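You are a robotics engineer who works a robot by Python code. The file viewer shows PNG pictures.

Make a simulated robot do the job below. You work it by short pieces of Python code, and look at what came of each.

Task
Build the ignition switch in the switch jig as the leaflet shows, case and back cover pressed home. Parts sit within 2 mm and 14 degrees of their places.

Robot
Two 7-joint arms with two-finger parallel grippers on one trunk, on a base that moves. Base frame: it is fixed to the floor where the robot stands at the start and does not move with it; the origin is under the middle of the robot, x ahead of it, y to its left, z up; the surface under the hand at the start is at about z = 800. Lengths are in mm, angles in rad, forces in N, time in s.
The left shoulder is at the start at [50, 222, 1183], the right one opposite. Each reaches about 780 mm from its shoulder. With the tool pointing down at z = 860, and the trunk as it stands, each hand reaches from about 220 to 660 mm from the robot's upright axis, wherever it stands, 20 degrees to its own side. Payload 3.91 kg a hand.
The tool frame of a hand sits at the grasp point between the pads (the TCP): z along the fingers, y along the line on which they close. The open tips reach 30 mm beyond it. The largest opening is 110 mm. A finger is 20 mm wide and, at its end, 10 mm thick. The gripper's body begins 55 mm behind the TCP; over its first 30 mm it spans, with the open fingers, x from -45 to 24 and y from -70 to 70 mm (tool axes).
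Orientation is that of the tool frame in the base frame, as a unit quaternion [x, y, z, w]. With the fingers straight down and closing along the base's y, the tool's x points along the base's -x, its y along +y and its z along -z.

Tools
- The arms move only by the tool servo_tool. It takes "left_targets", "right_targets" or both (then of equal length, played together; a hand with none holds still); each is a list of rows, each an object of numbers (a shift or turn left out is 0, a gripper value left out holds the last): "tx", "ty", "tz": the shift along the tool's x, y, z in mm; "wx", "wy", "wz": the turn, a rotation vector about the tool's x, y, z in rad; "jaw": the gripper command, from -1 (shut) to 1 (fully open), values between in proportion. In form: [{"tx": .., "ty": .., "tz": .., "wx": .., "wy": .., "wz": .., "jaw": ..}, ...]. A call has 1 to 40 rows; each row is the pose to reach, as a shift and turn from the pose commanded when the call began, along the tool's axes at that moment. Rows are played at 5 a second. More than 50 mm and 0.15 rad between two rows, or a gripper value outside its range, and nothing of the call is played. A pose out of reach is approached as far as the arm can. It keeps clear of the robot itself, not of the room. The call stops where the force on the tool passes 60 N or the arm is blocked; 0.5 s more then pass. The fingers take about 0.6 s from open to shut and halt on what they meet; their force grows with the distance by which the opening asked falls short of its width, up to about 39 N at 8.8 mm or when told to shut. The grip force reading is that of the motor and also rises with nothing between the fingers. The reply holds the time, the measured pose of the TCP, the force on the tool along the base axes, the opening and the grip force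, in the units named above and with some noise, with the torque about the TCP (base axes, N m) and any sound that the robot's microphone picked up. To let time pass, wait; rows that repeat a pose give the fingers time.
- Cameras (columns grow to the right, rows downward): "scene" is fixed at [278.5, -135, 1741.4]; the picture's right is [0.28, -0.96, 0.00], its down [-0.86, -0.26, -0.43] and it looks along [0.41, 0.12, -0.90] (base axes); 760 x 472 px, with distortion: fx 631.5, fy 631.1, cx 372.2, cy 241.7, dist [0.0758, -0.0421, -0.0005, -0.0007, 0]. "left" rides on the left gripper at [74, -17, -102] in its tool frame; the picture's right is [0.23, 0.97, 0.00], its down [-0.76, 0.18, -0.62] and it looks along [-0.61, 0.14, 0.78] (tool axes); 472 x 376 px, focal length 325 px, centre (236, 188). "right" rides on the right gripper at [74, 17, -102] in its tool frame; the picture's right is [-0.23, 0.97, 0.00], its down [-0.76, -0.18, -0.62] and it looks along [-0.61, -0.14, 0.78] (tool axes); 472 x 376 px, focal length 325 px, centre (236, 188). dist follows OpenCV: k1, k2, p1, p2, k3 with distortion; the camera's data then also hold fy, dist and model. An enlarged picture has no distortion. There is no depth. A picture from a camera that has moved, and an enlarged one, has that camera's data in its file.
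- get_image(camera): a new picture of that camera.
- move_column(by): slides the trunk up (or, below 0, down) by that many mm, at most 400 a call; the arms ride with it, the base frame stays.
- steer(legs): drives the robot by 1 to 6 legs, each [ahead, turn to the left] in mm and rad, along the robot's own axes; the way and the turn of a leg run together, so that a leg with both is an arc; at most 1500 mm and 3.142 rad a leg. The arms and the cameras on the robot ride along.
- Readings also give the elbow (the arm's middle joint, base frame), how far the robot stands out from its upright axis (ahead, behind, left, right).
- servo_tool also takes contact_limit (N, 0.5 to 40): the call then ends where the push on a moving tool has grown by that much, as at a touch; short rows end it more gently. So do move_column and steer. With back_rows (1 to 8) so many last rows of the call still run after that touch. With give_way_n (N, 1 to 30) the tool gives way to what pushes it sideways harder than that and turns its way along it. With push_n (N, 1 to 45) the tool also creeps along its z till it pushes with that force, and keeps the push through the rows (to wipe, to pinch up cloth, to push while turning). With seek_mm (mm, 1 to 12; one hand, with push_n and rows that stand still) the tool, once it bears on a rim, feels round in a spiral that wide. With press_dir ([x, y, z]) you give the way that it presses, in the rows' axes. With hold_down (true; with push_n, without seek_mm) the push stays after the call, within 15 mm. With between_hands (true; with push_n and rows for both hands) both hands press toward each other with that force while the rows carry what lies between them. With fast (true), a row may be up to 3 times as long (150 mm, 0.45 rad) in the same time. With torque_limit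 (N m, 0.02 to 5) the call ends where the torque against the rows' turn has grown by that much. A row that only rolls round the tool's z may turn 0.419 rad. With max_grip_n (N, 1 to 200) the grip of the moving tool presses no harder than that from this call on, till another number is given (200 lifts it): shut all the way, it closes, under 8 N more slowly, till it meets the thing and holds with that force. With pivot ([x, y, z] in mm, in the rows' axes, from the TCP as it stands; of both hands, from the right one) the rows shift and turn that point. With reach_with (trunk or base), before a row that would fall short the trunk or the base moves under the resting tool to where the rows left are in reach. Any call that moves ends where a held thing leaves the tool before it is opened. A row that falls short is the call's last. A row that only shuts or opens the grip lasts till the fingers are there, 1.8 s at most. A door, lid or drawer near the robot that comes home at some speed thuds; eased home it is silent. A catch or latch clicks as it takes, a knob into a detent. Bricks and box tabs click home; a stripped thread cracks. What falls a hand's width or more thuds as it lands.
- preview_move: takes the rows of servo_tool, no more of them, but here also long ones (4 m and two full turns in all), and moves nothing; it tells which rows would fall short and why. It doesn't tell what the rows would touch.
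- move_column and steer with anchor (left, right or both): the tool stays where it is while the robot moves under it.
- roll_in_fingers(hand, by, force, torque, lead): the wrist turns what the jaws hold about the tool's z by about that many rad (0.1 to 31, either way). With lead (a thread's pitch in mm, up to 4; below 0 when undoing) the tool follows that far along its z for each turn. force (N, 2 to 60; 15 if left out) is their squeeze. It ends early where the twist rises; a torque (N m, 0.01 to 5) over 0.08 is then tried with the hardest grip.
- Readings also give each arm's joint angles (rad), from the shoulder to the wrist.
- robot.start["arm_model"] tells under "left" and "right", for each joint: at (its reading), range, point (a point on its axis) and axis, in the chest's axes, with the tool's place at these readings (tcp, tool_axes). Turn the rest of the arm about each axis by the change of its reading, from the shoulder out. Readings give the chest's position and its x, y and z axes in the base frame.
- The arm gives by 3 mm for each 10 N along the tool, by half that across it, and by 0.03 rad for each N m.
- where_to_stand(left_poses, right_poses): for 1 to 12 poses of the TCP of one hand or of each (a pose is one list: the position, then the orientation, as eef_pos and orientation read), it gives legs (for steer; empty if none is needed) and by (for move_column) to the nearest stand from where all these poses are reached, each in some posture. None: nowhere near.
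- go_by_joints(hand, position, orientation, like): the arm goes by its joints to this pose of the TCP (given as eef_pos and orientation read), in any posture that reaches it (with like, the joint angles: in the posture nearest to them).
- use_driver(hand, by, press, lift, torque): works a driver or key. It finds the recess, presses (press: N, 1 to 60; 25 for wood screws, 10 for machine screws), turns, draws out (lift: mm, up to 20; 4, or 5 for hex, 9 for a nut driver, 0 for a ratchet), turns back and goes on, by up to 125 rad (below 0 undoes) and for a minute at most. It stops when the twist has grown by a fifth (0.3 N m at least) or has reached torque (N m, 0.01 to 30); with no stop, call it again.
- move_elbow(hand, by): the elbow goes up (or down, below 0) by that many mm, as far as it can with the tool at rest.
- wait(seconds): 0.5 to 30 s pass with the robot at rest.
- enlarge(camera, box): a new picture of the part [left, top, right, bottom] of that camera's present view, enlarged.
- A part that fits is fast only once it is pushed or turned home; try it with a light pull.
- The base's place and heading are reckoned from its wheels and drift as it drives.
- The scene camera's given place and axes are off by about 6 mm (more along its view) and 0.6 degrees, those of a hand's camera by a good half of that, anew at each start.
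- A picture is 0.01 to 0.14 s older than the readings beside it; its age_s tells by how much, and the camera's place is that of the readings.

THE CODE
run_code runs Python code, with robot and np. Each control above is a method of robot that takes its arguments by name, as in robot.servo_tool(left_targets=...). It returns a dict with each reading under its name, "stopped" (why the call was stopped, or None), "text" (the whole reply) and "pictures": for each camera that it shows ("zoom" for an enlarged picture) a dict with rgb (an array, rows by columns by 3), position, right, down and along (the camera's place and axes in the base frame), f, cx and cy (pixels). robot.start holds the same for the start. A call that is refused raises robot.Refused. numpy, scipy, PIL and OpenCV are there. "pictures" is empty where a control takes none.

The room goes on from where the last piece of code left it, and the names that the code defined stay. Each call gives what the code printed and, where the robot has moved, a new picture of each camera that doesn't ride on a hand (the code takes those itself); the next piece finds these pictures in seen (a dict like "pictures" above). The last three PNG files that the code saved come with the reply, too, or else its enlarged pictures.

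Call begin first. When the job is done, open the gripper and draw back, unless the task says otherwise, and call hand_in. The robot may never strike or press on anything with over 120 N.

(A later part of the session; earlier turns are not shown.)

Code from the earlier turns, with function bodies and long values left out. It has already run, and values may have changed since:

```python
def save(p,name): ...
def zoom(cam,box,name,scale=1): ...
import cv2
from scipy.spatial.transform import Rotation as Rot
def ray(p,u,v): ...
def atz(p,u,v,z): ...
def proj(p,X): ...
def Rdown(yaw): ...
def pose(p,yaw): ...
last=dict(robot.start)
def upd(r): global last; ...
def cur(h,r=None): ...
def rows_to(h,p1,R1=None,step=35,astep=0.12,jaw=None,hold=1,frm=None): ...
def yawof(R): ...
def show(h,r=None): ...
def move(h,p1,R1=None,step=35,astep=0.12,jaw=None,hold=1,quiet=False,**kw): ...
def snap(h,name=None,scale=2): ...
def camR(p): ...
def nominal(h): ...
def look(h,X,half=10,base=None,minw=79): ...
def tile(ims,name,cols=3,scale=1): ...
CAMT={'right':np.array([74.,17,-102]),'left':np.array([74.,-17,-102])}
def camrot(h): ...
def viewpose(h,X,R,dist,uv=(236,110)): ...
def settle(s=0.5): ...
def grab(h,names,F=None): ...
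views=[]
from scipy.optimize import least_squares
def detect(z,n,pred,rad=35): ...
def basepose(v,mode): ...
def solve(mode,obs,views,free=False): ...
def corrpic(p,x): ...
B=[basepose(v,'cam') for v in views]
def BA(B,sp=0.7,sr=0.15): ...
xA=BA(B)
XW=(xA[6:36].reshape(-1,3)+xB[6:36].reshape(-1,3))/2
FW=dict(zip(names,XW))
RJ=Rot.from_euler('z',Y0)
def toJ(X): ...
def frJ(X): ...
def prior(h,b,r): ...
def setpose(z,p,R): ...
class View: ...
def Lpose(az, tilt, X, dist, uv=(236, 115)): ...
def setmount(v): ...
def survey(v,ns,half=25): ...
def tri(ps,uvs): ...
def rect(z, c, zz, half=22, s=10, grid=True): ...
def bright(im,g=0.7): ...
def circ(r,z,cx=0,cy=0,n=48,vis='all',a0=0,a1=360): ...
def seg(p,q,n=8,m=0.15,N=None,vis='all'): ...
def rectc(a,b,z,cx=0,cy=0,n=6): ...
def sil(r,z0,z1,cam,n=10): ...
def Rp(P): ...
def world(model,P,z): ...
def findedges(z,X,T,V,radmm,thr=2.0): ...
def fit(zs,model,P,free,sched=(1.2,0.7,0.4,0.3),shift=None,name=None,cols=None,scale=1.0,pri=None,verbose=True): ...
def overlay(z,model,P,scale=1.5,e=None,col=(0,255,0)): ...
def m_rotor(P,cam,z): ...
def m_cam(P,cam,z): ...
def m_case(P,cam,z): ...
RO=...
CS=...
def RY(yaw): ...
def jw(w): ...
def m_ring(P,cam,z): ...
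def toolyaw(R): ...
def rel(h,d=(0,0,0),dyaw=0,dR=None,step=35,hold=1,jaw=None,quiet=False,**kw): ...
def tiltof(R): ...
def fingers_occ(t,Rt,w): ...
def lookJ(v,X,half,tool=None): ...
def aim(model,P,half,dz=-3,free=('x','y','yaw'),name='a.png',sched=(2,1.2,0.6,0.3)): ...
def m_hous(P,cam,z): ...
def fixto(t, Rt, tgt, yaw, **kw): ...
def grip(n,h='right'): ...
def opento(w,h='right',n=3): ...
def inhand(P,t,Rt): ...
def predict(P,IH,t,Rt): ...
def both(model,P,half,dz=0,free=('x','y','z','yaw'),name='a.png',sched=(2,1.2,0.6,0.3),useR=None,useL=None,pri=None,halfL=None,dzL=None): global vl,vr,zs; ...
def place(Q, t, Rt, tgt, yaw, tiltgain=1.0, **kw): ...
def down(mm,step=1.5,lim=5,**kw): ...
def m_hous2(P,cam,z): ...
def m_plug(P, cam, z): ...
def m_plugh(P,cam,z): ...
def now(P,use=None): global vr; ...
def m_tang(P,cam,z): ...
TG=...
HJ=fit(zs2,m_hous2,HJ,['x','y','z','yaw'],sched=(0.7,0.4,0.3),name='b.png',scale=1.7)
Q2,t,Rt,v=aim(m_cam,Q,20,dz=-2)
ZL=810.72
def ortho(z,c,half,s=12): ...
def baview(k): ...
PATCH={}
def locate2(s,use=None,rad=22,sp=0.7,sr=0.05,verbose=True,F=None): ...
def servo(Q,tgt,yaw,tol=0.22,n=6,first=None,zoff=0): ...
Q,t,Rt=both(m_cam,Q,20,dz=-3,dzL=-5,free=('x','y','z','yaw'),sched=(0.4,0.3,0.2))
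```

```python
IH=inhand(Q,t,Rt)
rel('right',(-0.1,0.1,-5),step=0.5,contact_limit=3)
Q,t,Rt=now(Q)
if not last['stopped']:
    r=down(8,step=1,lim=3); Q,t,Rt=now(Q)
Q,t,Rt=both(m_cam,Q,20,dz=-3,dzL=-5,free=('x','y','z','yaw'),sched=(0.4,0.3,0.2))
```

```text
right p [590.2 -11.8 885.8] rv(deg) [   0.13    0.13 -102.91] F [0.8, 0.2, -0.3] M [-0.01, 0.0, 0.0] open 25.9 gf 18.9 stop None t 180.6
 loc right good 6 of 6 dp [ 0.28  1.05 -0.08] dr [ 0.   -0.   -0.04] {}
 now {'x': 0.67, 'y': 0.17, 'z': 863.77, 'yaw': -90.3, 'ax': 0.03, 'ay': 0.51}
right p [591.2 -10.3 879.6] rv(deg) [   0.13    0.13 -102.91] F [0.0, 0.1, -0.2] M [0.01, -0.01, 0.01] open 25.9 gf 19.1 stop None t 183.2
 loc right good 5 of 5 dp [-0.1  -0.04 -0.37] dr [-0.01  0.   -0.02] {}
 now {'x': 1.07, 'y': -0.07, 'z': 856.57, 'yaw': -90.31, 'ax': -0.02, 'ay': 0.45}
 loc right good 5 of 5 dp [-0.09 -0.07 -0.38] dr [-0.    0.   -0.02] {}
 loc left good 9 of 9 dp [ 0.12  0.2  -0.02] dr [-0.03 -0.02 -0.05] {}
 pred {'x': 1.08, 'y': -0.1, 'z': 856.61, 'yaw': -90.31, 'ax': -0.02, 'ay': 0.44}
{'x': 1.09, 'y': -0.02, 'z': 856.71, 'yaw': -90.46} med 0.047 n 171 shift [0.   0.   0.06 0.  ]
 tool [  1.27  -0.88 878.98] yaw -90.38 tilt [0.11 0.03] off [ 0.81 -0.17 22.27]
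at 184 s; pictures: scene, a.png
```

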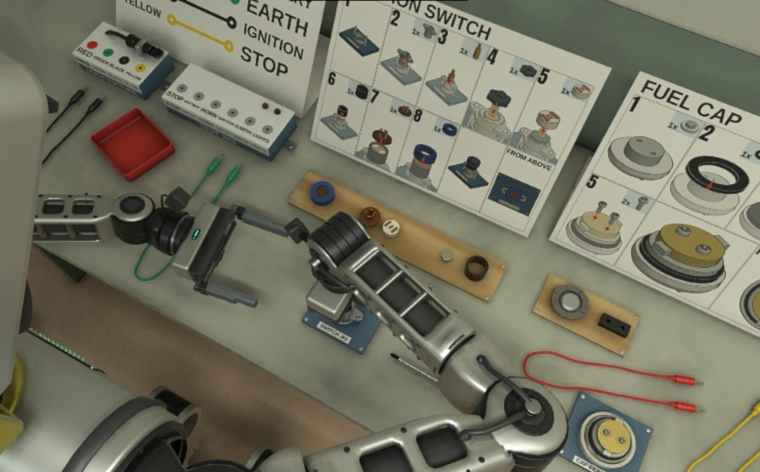

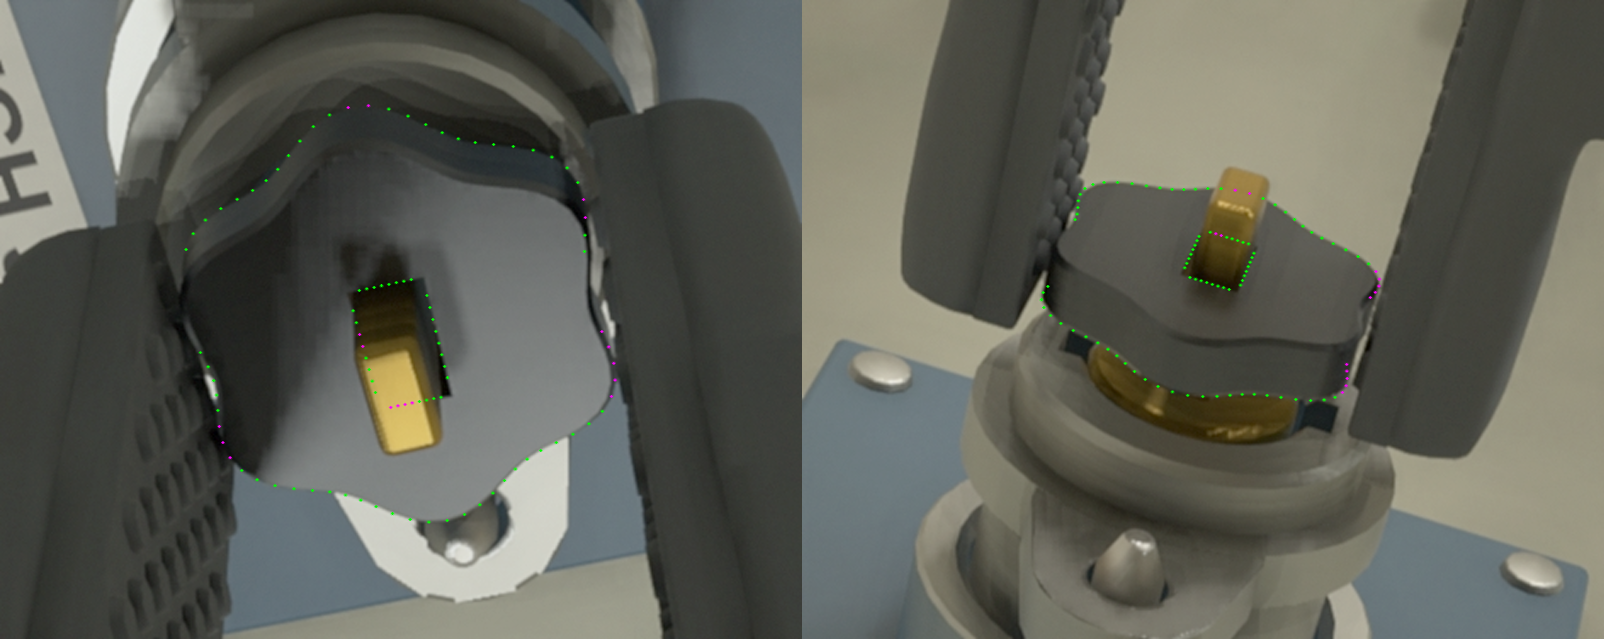

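```python
IH=inhand(Q,t,Rt)
rel('right',(-0.9,0,-3.0),step=0.5,contact_limit=3)
Q,t,Rt=now(Q); print(t)
upd(robot.servo_tool(right_targets=[dict(jaw=jw(w)) for w in (30,34,42,42)])); show('right')
rel('right',(0,0,30),step=15)
move('right',frJ([-12,0,920]),RY(-20))
vr=View('right'); vl=View('left',wait=0)
zs=[lookJ(vr,[0,0,852],20),lookJ(vl,[0,0,852],20)]
CJ=fit(zs,m_cam,dict(Q,x=0.2,y=0,z=851.4,ax=0,ay=0),['x','y','z','yaw','ax','ay'],sched=(0.7,0.4,0.3,0.2),name='b.png',scale=1.7)
zs=[lookJ(vr,[0,0,856],14),lookJ(vl,[0,0,856],14)]
TG=fit(zs,m_tang,dict(TG,z0=5),['x','y','z','yaw'],sched=(0.7,0.4,0.3,0.2),name='a.png',scale=1.7)
```

```text
right p [590.  -11.5 876.6] rv(deg) [   0.13    0.13 -102.91] F [-1.1, 0.3, 0.5] M [-0.01, -0.01, -0.01] open 25.9 gf 18.6 stop stopped in row 8 (right hand): the force on the tool changed by as much as was asked; the commanded pose now lies on the row's line, as far along as the tool got t 186.5
 loc right good 5 of 5 dp [-0.42  0.81 -0.81] dr [ 0.01  0.   -0.02] {}
 now {'x': 0.17, 'y': -0.51, 'z': 853.42, 'yaw': -90.47, 'ax': -0.07, 'ay': 0.48}
[  0.36  -1.35 875.69]
right p [590.  -11.4 876.6] rv(deg) [   0.13    0.   -102.91] F [1.0, -0.3, 0.1] M [-0.02, -0.03, 0.01] open 41.7 gf 0.1 stop None t 188.3
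right p [589.7 -11.9 905.6] rv(deg) [   0.13    0.   -102.91] F [0.2, 0.1, 1.0] M [0.0, -0.03, 0.02] open 41.7 gf 0.1 stop None t 189.2
right p [578.8  -7.8 921. ] rv(deg) [  0.12  -0.12 -32.74] F [1.3, 0.8, -0.4] M [0.02, 0.01, -0.01] open 41.7 gf 0.0 stop None t 191.7
 loc right good 10 of 10 dp [-0.32  0.3  -0.59] dr [-0.02  0.01  0.04] {}
 loc left good 9 of 9 dp [ 0.06  0.12 -0.02] dr [-0.01 -0.03 -0.02] {}
{'x': 0.18, 'y': -0.6, 'z': 851.36, 'yaw': -90.42, 'ax': -0.04, 'ay': 0.27} med 0.048 n 187 shift [-0.  0. -0.  0.]
{'x': 0.37, 'y': -0.17, 'z': 846.41, 'yaw': -92.72} med 0.038 n 108 shift [-0. -0. -0. -0.]
at 192 s; pictures: scene, b.png, a.png
```

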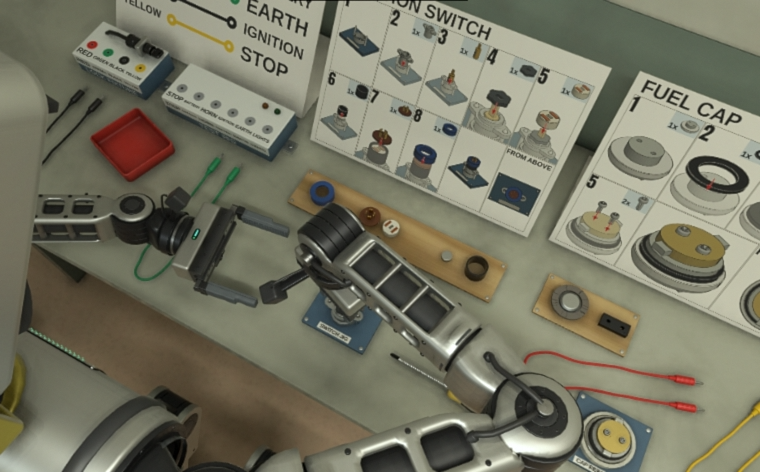

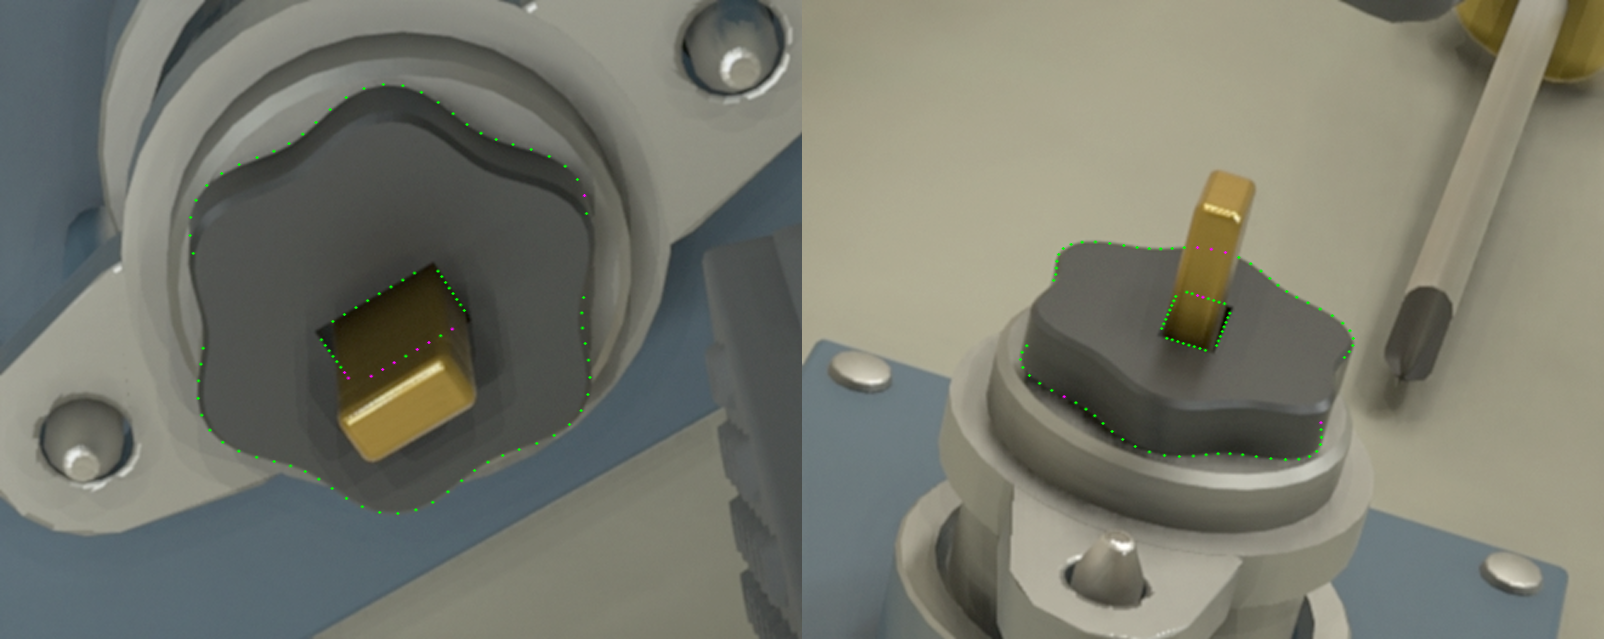

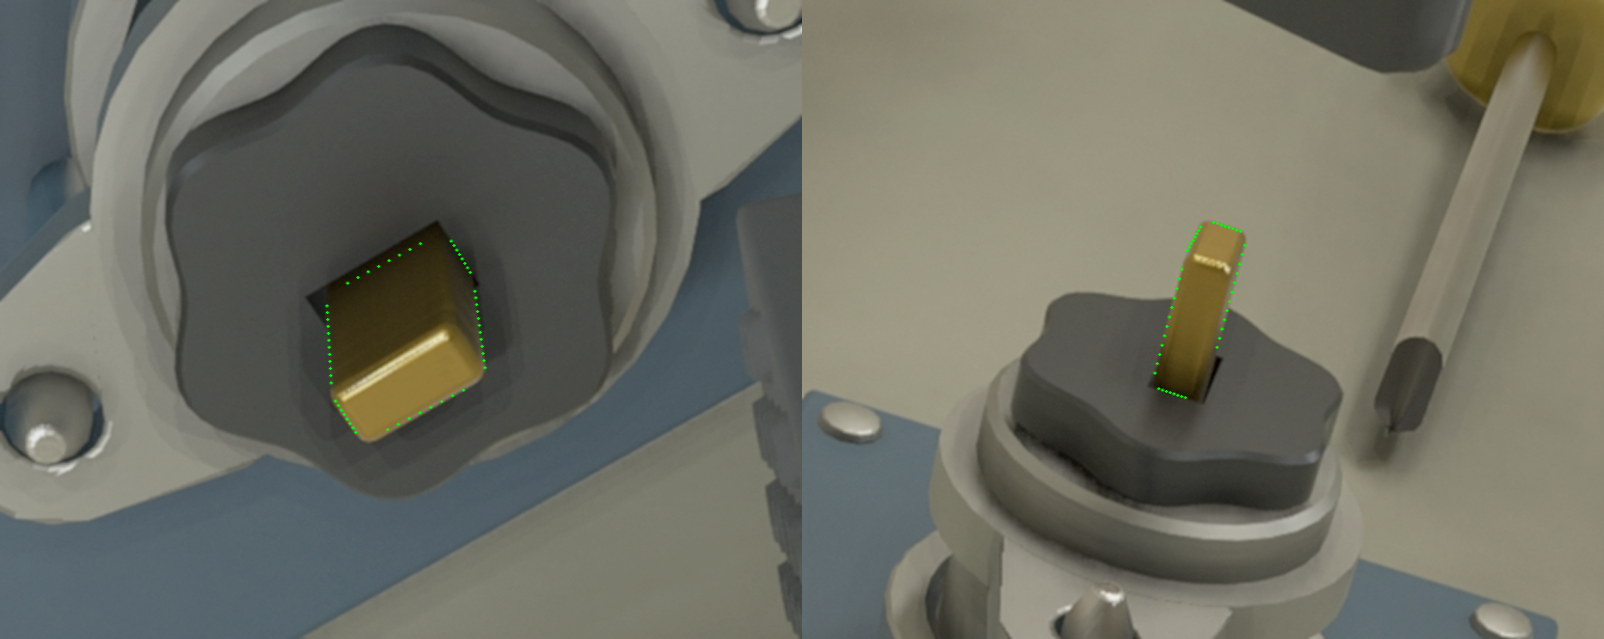

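```python
TG['yaw']=-90.7
move('right',frJ([70,0,930]),RY(-60),jaw=jw(42))
move('right',frJ([RO['x'],RO['y'],915]),RY(-110))
move('right',frJ([RO['x'],RO['y'],870]),RY(-110),step=20)
Q,t,Rt,v=aim(m_rotor,RO,22,dz=-3,name='b.png')
fixto(t,Rt,[Q['x'],Q['y'],838.8],-110,contact_limit=4)
Q,t,Rt,v=aim(m_rotor,Q,22,dz=-3)
```

```text
right p [659.1 -24.  928.5] rv(deg) [ -0.12   0.12 -72.27] F [0.2, -0.3, 0.3] M [0.0, 0.01, -0.04] open 41.7 gf 0.0 stop None t 193.9
right p [757.  -39.2 915.7] rv(deg) [  -0.14   -0.28 -122.36] F [0.1, -0.2, -0.2] M [-0.01, 0.02, -0.01] open 41.7 gf 0.1 stop None t 196.0
right p [759.1 -38.7 869.3] rv(deg) [   0.      0.14 -122.36] F [0.2, 0.4, 0.7] M [0.02, 0.01, 0.0] open 41.7 gf 0.0 stop None t 197.0
{'x': 169.97, 'y': 7.64, 'yaw': -20.02} med 0.059 n 135 shift [ 0. -0.]
 tool [170.96   8.42 869.03] yaw -109.84 tilt [0.22 0.15]  part-tool [-0.99 -0.78]
right p [758.8 -37.8 838. ] rv(deg) [   0.      0.42 -122.77] F [-0.1, 0.5, -0.1] M [-0.01, 0.04, -0.02] open 41.7 gf 0.1 stop None t 199.2
{'x': 169.94, 'y': 8.28, 'yaw': -20.11} med 0.049 n 140 shift [ 0. -0.]
 tool [170.62   8.64 838.43] yaw -110.32 tilt [0.15 0.21]  part-tool [-0.68 -0.36]
at 200 s; pictures: scene, b.png, a.png
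```

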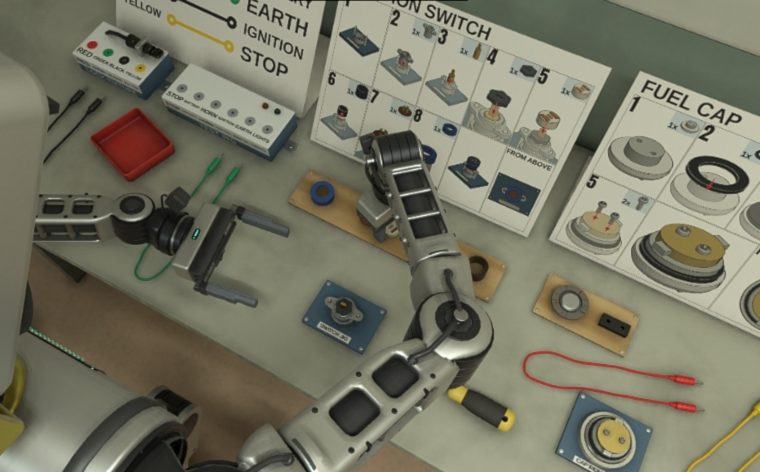

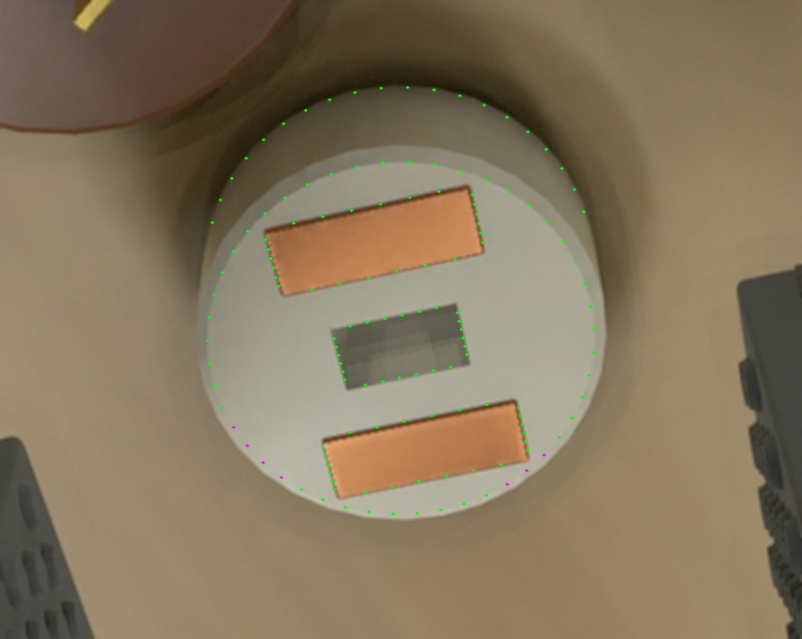

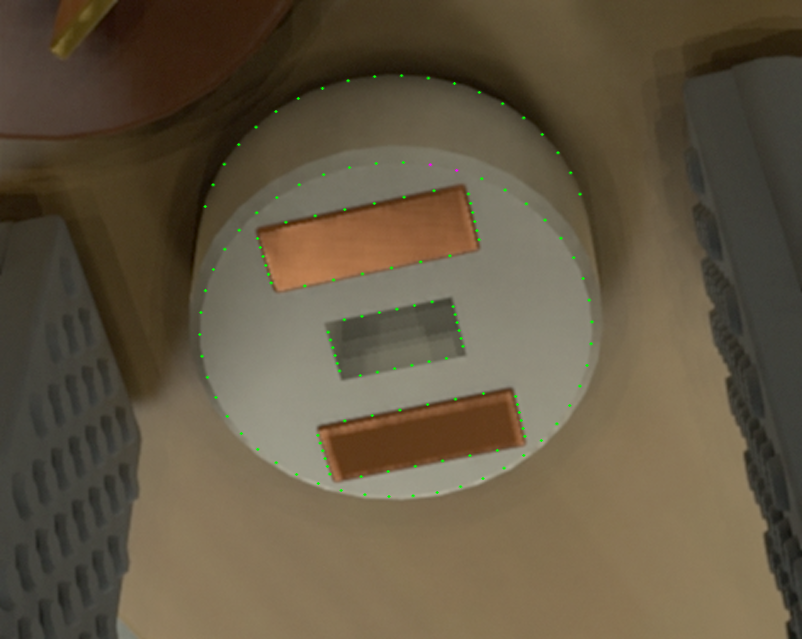

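```python
rel('right',(-0.4,-0.2,0),quiet=True)
upd(robot.servo_tool(right_targets=[dict(jaw=jw(w)) for w in (37,33,33)]))
grip(20)
Q2,t,Rt,v=aim(m_rotor,Q,22,dz=-3,name='b.png')
IH=inhand(Q2,t,Rt); print(IH['off'])
assert 24<last['right_opening']<30
rel('right',(0,0,15),step=8); rel('right',(0,0,65))
move('right',frJ([0,0,918]),RY(-80),step=25)
move('right',frJ([0,0,902]),RY(-80),step=10)
Q,t,Rt=both(m_rotor,Q2,21,dz=-4,dzL=-8,free=('x','y','z','yaw','ax','ay'),sched=(0.8,0.5,0.3,0.2))
```

```text
right p [757.6 -38.7 838.5] rv(deg) [  -0.14   -0.28 -122.87] F [0.2, 0.3, 0.8] M [0.0, -0.01, -0.01] open 26.7 gf 18.4 stop None t 202.3
right p [757.6 -38.6 838.5] rv(deg) [  -0.14   -0.28 -122.87] F [0.5, -0.7, 0.0] M [-0.04, -0.01, 0.03] open 26.7 gf 18.6 stop None t 202.9
{'x': 169.2, 'y': 7.45, 'yaw': -20.14} med 0.049 n 127 shift [-0. -0.]
 tool [169.61   7.98 838.82] yaw -110.43 tilt [-0.28 -0.02]  part-tool [-0.41 -0.53]
[-0.55 -0.24 20.81]
right p [757.9 -39.  854.3] rv(deg) [  -0.14   -0.28 -122.87] F [-0.5, -0.5, -0.4] M [0.02, 0.03, 0.02] open 26.7 gf 18.3 stop None t 204.3
right p [758.7 -38.2 920.2] rv(deg) [  -0.14   -0.28 -122.87] F [-0.5, -0.2, -1.2] M [0.0, 0.01, 0.01] open 26.7 gf 18.5 stop None t 205.0
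right p [589.   -8.9 916.8] rv(deg) [  0.26   0.13 -92.59] F [0.3, -0.2, -0.1] M [0.0, 0.01, 0.04] open 26.7 gf 18.6 stop None t 207.1
right p [589.9 -10.4 904.5] rv(deg) [  0.26   0.13 -92.59] F [0.5, 0.2, -0.2] M [0.01, 0.03, 0.0] open 26.7 gf 18.9 stop None t 208.0
 loc right good 6 of 6 dp [ 0.44  0.01 -0.59] dr [ 0.01 -0.01  0.01] {}
 loc left good 9 of 9 dp [0.11 0.25 0.01] dr [-0.04 -0.01 -0.03] {}
 pred {'x': -0.2, 'y': -1.45, 'z': 882.87, 'yaw': 10.24, 'ax': 0.6, 'ay': 0.11}
{'x': -0.18, 'y': -1.39, 'z': 882.9, 'yaw': 10.33, 'ax': 0.53, 'ay': -0.01} med 0.044 n 248 shift [ 0. -0.  0. -0.]
 tool [ -0.08  -1.   903.68] yaw -80.05 tilt [ 0.37 -0.05] off [-0.5  -0.21 20.77]
at 209 s; pictures: scene, b.png, a.png
```

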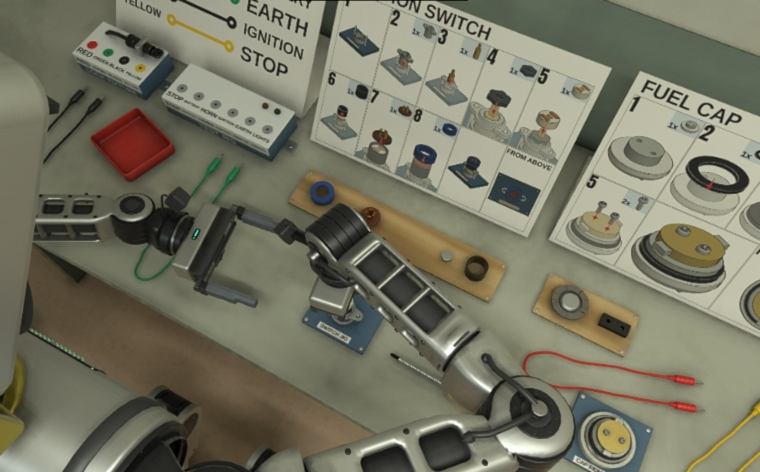

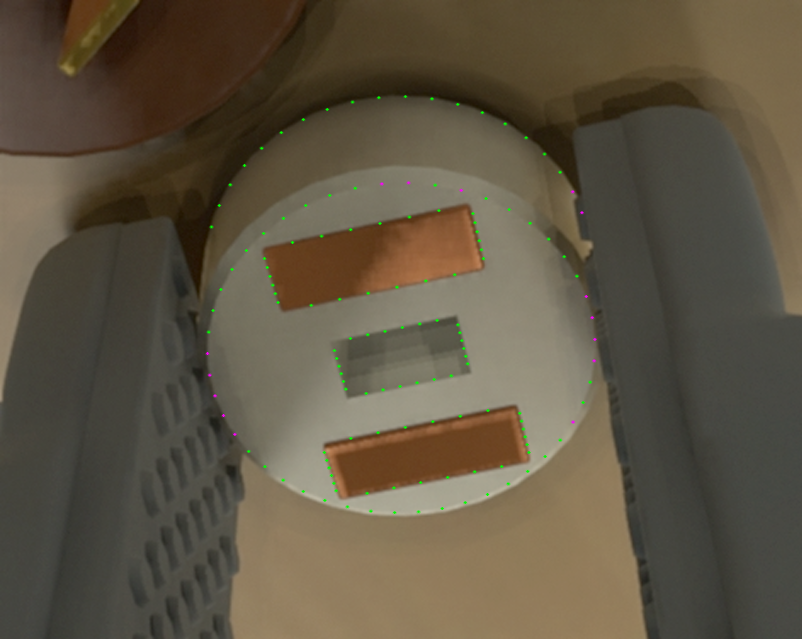

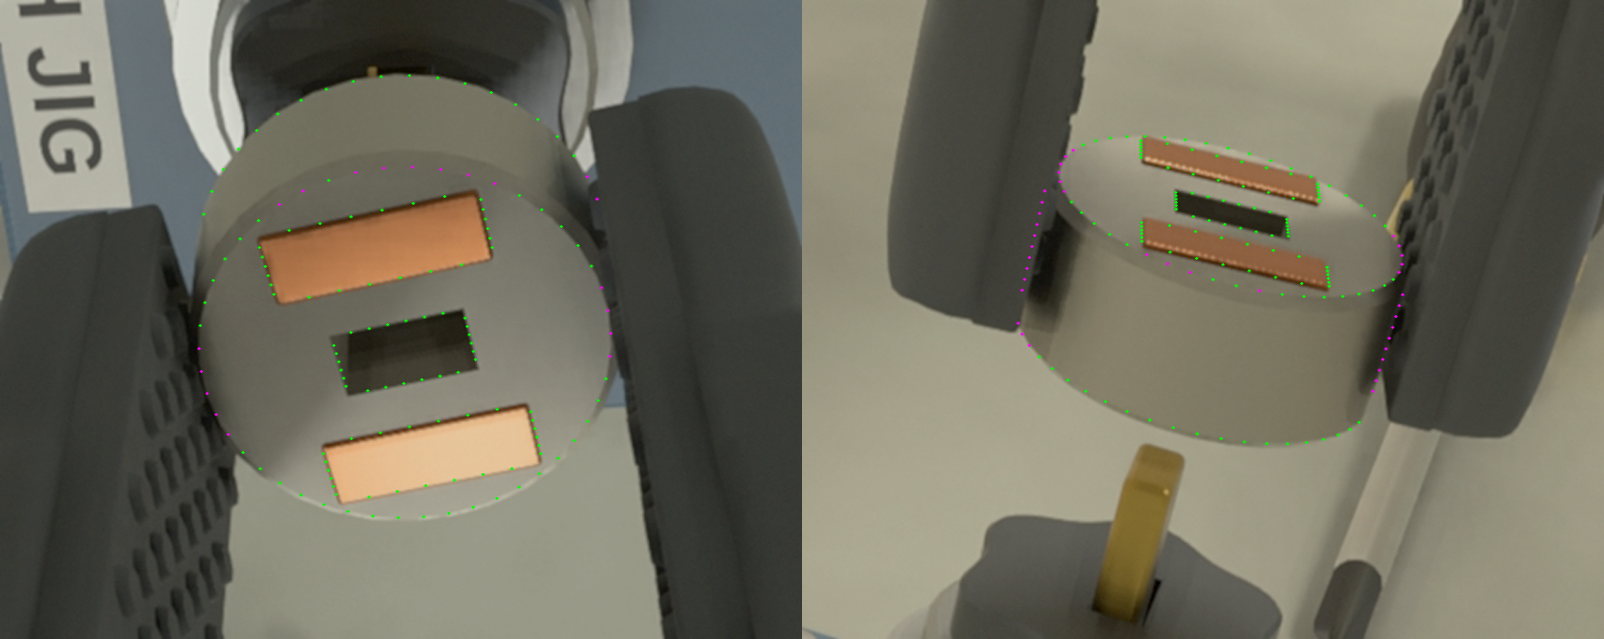

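```python
IH=inhand(Q,t,Rt)
place(Q,t,Rt,[TG['x'],TG['y'],882],89.3,tiltgain=1.0)
Q,t,Rt=now(Q)
place(Q,t,Rt,[TG['x'],TG['y'],875.3],89.3,tiltgain=0.8,step=2,contact_limit=4)
Q,t,Rt=servo(Q,[TG['x'],TG['y'],875.3],89.3,tol=0.3,n=5,zoff=-11)
Q,t,Rt=both(m_rotor,Q,21,dz=-4,dzL=-8,free=('x','y','z','yaw'),sched=(0.4,0.3,0.2))
```

```text
step [-0.11  1.05 -0.91] [-0.45 -0.36 78.97]
right p [590.7  -9.8 902.3] rv(deg) [ -0.11  -0.23 -13.55] F [-0.3, -0.4, 0.2] M [0.02, 0.02, -0.05] open 26.7 gf 19.4 stop None t 211.4
 loc right good 9 of 9 dp [-0.24  0.44  0.32] dr [-0.01  0.02  0.04] {}
 now {'x': 0.19, 'y': -0.27, 'z': 881.37, 'yaw': 89.22, 'ax': -0.09, 'ay': -0.12}
 step [ 0.21  0.07 -6.07] [0.07 0.1  0.08]
right p [589.6  -9.2 895.4] rv(deg) [  0.    -0.23 -13.67] F [0.5, -0.7, 1.2] M [0.03, -0.01, 0.01] open 26.7 gf 18.5 stop None t 213.1
 loc right good 10 of 10 dp [ 0.91 -0.27 -0.43] dr [-0.01 -0.   -0.02] {'r2': 2.6}
 now {'x': 0.26, 'y': -0.29, 'z': 874.65, 'yaw': 89.22, 'ax': -0.07, 'ay': -0.07}
  err [0.09 0.13 0.65] 0.08
 loc right good 10 of 10 dp [ 0.94 -0.32 -0.42] dr [-0.01 -0.   -0.02] {'r2': 2.9}
 loc left good 9 of 9 dp [ 0.08  0.15 -0.01] dr [-0.01 -0.03 -0.02] {}
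 pred {'x': 0.3, 'y': -0.34, 'z': 874.71, 'yaw': 89.22, 'ax': -0.07, 'ay': -0.08}
{'x': 0.06, 'y': -0.31, 'z': 875.08, 'yaw': 89.26} med 0.059 n 154 shift [-0.   -0.07 -0.   -0.  ]
 tool [ -0.28  -0.1  895.48] yaw -1.16 tilt [-0.06 -0.25] off [-0.26 -0.18 20.4 ]
at 214 s; pictures: scene, a.png
```

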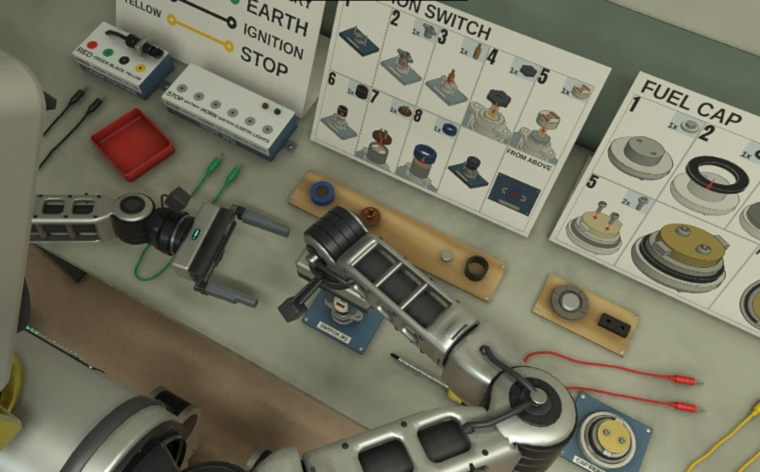

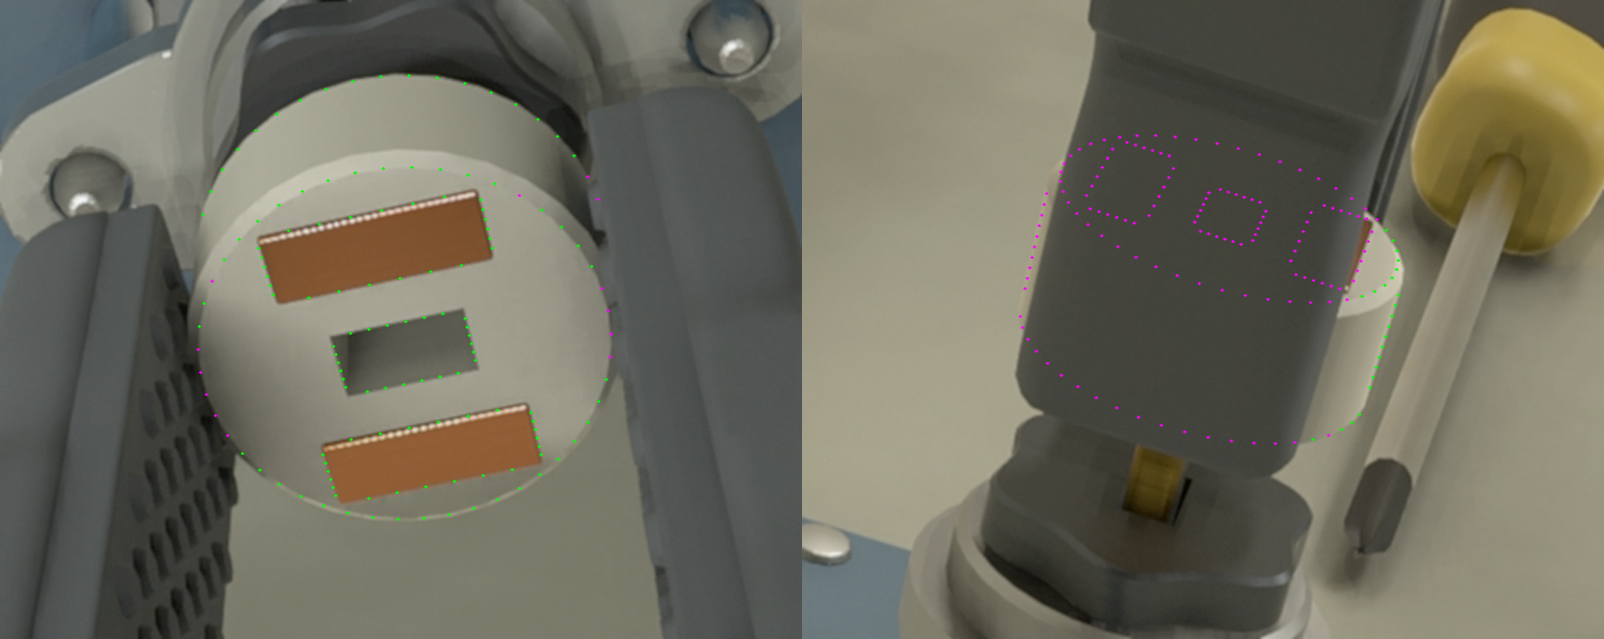

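```python
rel('right',(0.1,0.1,-4),step=0.5,contact_limit=3)
Q,t,Rt=now(Q)
if not last['stopped']:
    rel('right',(0.2-Q['x'],-0.2-Q['y'],-6),step=1,contact_limit=3); Q,t,Rt=now(Q)
if not last['stopped']:
    down(Q['z']-862.4+2,step=0.5,lim=3); Q,t,Rt=now(Q)
Q,t,Rt=both(m_rotor,Q,21,dz=-4,dzL=-8,free=('x','y','z','yaw'),sched=(0.4,0.3,0.2))
```

```text
right p [589.9 -10.2 892.3] rv(deg) [  0.    -0.23 -13.67] F [-0.2, 0.7, 0.3] M [-0.02, 0.0, 0.0] open 26.7 gf 18.2 stop None t 216.5
 loc right good 9 of 10 dp [ 0.29  0.19 -0.33] dr [-0.    0.   -0.02] {'r2': 8.3}
 now {'x': 0.36, 'y': -0.34, 'z': 870.54, 'yaw': 89.23, 'ax': -0.04, 'ay': -0.07}
right p [590.1  -8.9 885.1] rv(deg) [ -0.11  -0.23 -13.55] F [0.2, 0.6, -0.6] M [0.0, -0.02, 0.02] open 26.7 gf 18.6 stop None t 219.2
 loc right good 9 of 10 dp [-0.02  0.28 -0.25] dr [ 0.01  0.01 -0.04] {'r2': 23.2}
 now {'x': 0.23, 'y': -0.11, 'z': 864.35, 'yaw': 89.22, 'ax': -0.09, 'ay': -0.12}
right p [589.4  -8.9 884.1] rv(deg) [ -0.11  -0.23 -13.67] F [0.1, -0.9, 1.0] M [0.01, -0.01, 0.03] open 26.7 gf 18.7 stop stopped in row 6 (right hand): the force on the tool changed by as much as was asked; the commanded pose now lies on the row's line, as far along as the tool got t 221.7
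   ["stopped in row 6 (right hand): the force on the tool changed by as much as was asked; the commanded pose now lies on the row's line, as far along as the tool got"]
 loc right good 9 of 10 dp [ 0.15 -0.   -0.39] dr [-0.01  0.01 -0.01] {'r2': 23.8}
 now {'x': 0.29, 'y': -0.22, 'z': 862.92, 'yaw': 89.23, 'ax': -0.03, 'ay': -0.07}
 loc right good 9 of 10 dp [ 0.15  0.04 -0.39] dr [-0.01  0.01 -0.01] {'r2': 22.7}
 loc left good 9 of 9 dp [0.09 0.18 0.03] dr [-0.01 -0.02 -0.04] {}
 pred {'x': 0.29, 'y': -0.22, 'z': 862.92, 'yaw': 89.23, 'ax': -0.02, 'ay': -0.06}
{'x': 0.17, 'y': -0.2, 'z': 863.26, 'yaw': 89.26} med 0.053 n 152 shift [-0.    0.   -0.18  0.  ]
 tool [ -0.29   0.01 883.69] yaw -1.15 tilt [-0.02 -0.23] off [-0.38 -0.2  20.44]
at 223 s; pictures: scene, a.png
```

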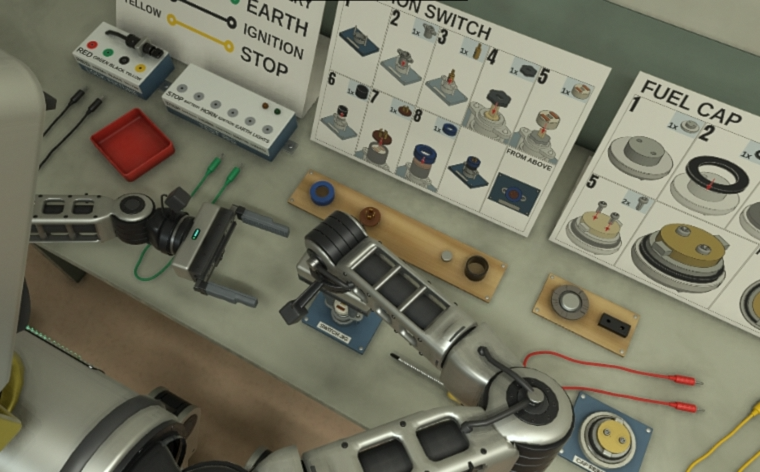

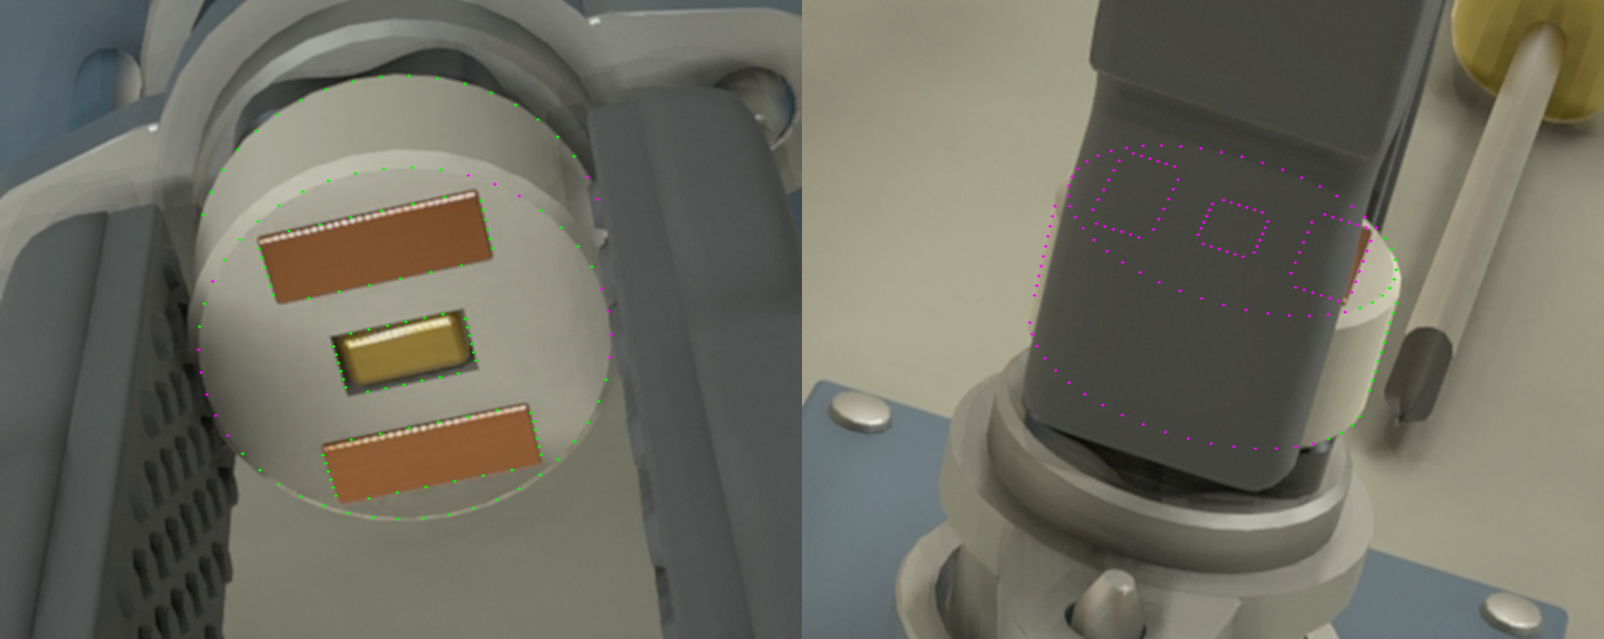

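```python
upd(robot.servo_tool(right_targets=[dict(jaw=jw(w)) for w in (31,36,48,48)])); show('right')
rel('right',(0,0,30),step=15)
move('right',frJ([-10,0,928]),RY(-15))
vr=View('right'); vl=View('left',wait=0)
zs=[lookJ(vr,[0,0,857],22),lookJ(vl,[0,0,853],22)]
RJ_=fit(zs,m_rotor,dict(Q,z=862.9,ax=0,ay=0),['x','y','z','yaw','ax','ay'],sched=(0.7,0.4,0.3,0.2),name='a.png',scale=1.7)
def m_hous3(P,cam,z):
    return [circ(P['rf'],P['zf'],vis='near'),circ(15,P['zf'],vis='near')]+sil(15,P['zf']+0.5,-0.5,cam,6)
HJ2=fit(zs,m_hous3,HJ,['x','y'],sched=(0.6,0.4,0.3),name='b.png',scale=1.7)
```

```text
right p [589.4  -8.9 884. ] rv(deg) [ -0.11  -0.23 -13.33] F [0.4, 0.0, 0.3] M [0.0, 0.01, 0.0] open 47.3 gf 0.0 stop None t 224.2
right p [590.4  -9.1 913.4] rv(deg) [ -0.11  -0.23 -13.33] F [0.2, 0.4, 0.1] M [0.04, 0.03, 0.01] open 47.3 gf 0.0 stop None t 225.2
right p [580.9  -7.3 928.6] rv(deg) [ -0.35   0.12 -27.66] F [1.0, 0.1, 0.5] M [-0.02, 0.01, 0.02] open 47.3 gf 0.1 stop None t 226.2
 loc right good 10 of 10 dp [ 0.05 -0.38 -0.55] dr [ 0.    0.   -0.04] {}
 loc left good 9 of 9 dp [0.08 0.25 0.06] dr [-0.03 -0.02  0.  ] {}
{'x': 0.16, 'y': -0.16, 'z': 863.18, 'yaw': 89.31, 'ax': 0.05, 'ay': 0.46} med 0.036 n 298 shift [-0. -0. -0. -0.]
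{'x': 0.37, 'y': 0.01} med 0.033 n 102 shift [-0. -0. -0. -0.]
at 227 s; pictures: scene, a.png, b.png
```

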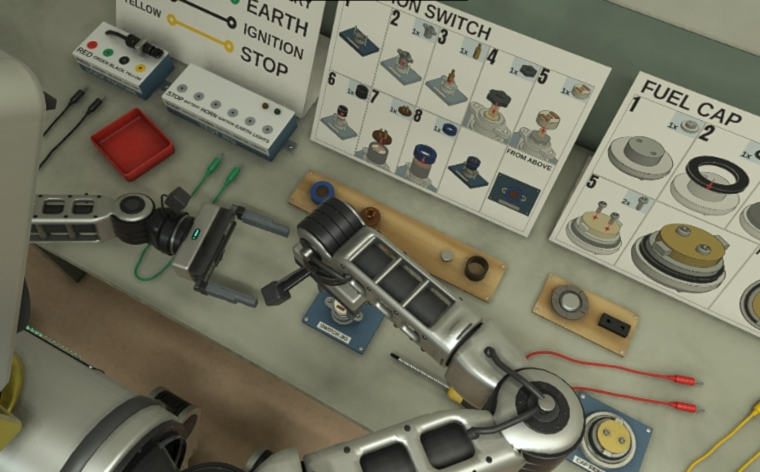

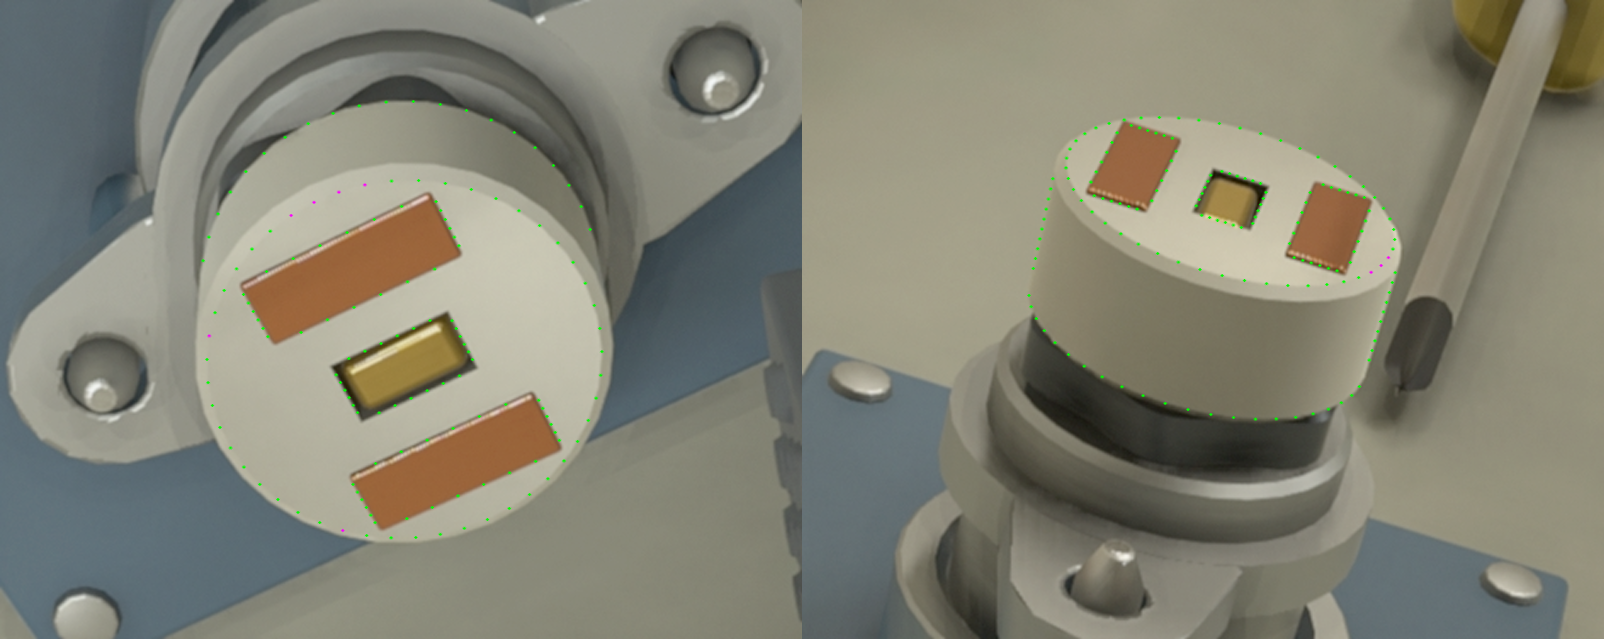

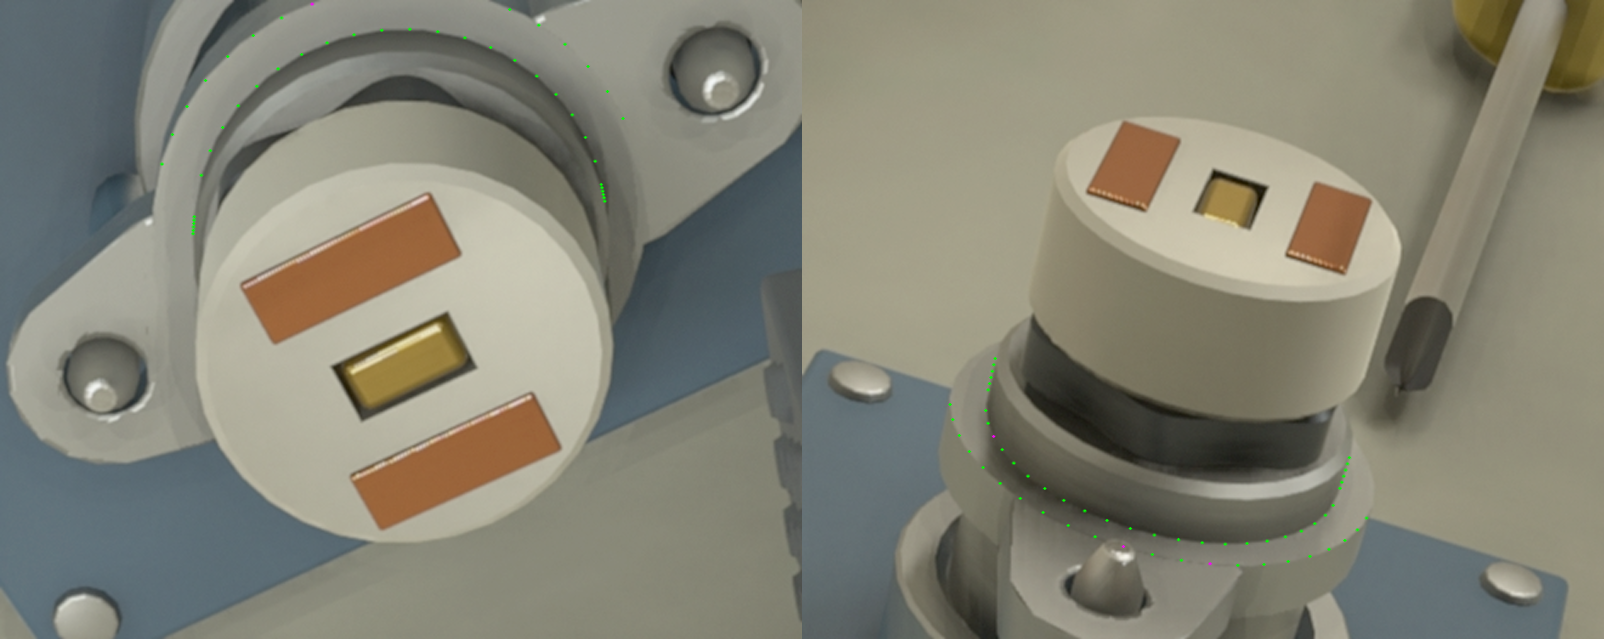

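```python
move('right',frJ([80,-70,935]),RY(-50),jaw=jw(50))
move('right',frJ([CS['x'],CS['y'],925]),RY(-80))
move('right',frJ([CS['x'],CS['y'],878]),RY(-80),step=20)
CS['yaw']=0
Q,t,Rt,v=aim(m_case,CS,27,dz=-10,free=('x','y'),name='b.png')
fixto(t,Rt,[Q['x'],Q['y'],844],-80,contact_limit=4)
Q,t,Rt,v=aim(m_case,Q,27,dz=-10,free=('x','y'))
```

```text
right p [653.3 -94.  932.4] rv(deg) [  0.12   0.   -62.52] F [-0.6, 0.0, -0.9] M [-0.04, -0.03, 0.0] open 50.6 gf 0.1 stop None t 228.6
right p [ 722.3 -192.2  926.5] rv(deg) [  0.     0.26 -92.75] F [0.5, 0.2, -0.4] M [-0.03, 0.03, -0.02] open 50.6 gf 0.1 stop None t 230.2
right p [ 723.4 -192.1  877.2] rv(deg) [  0.     0.   -92.59] F [0.1, 0.4, 0.6] M [-0.02, 0.01, 0.0] open 50.6 gf 0.1 stop None t 231.3
{'x': 170.15, 'y': -147.42} med 0.073 n 114 shift [-0. -0.]
 tool [ 169.88 -149.    877.4 ] yaw -80.03 tilt [ 0.03 -0.11]  part-tool [0.26 1.58]
right p [ 724.9 -189.3  844.1] rv(deg) [  0.     0.   -92.51] F [-0.3, 0.5, 0.5] M [0.02, 0.02, 0.01] open 50.6 gf 0.1 stop None t 233.8
{'x': 170.29, 'y': -148.26} med 0.102 n 112 shift [-0. -0.]
 tool [ 171.06 -146.92  845.18] yaw -79.98 tilt [ 0.01 -0.09]  part-tool [-0.77 -1.34]
at 234 s; pictures: scene, b.png, a.png
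```

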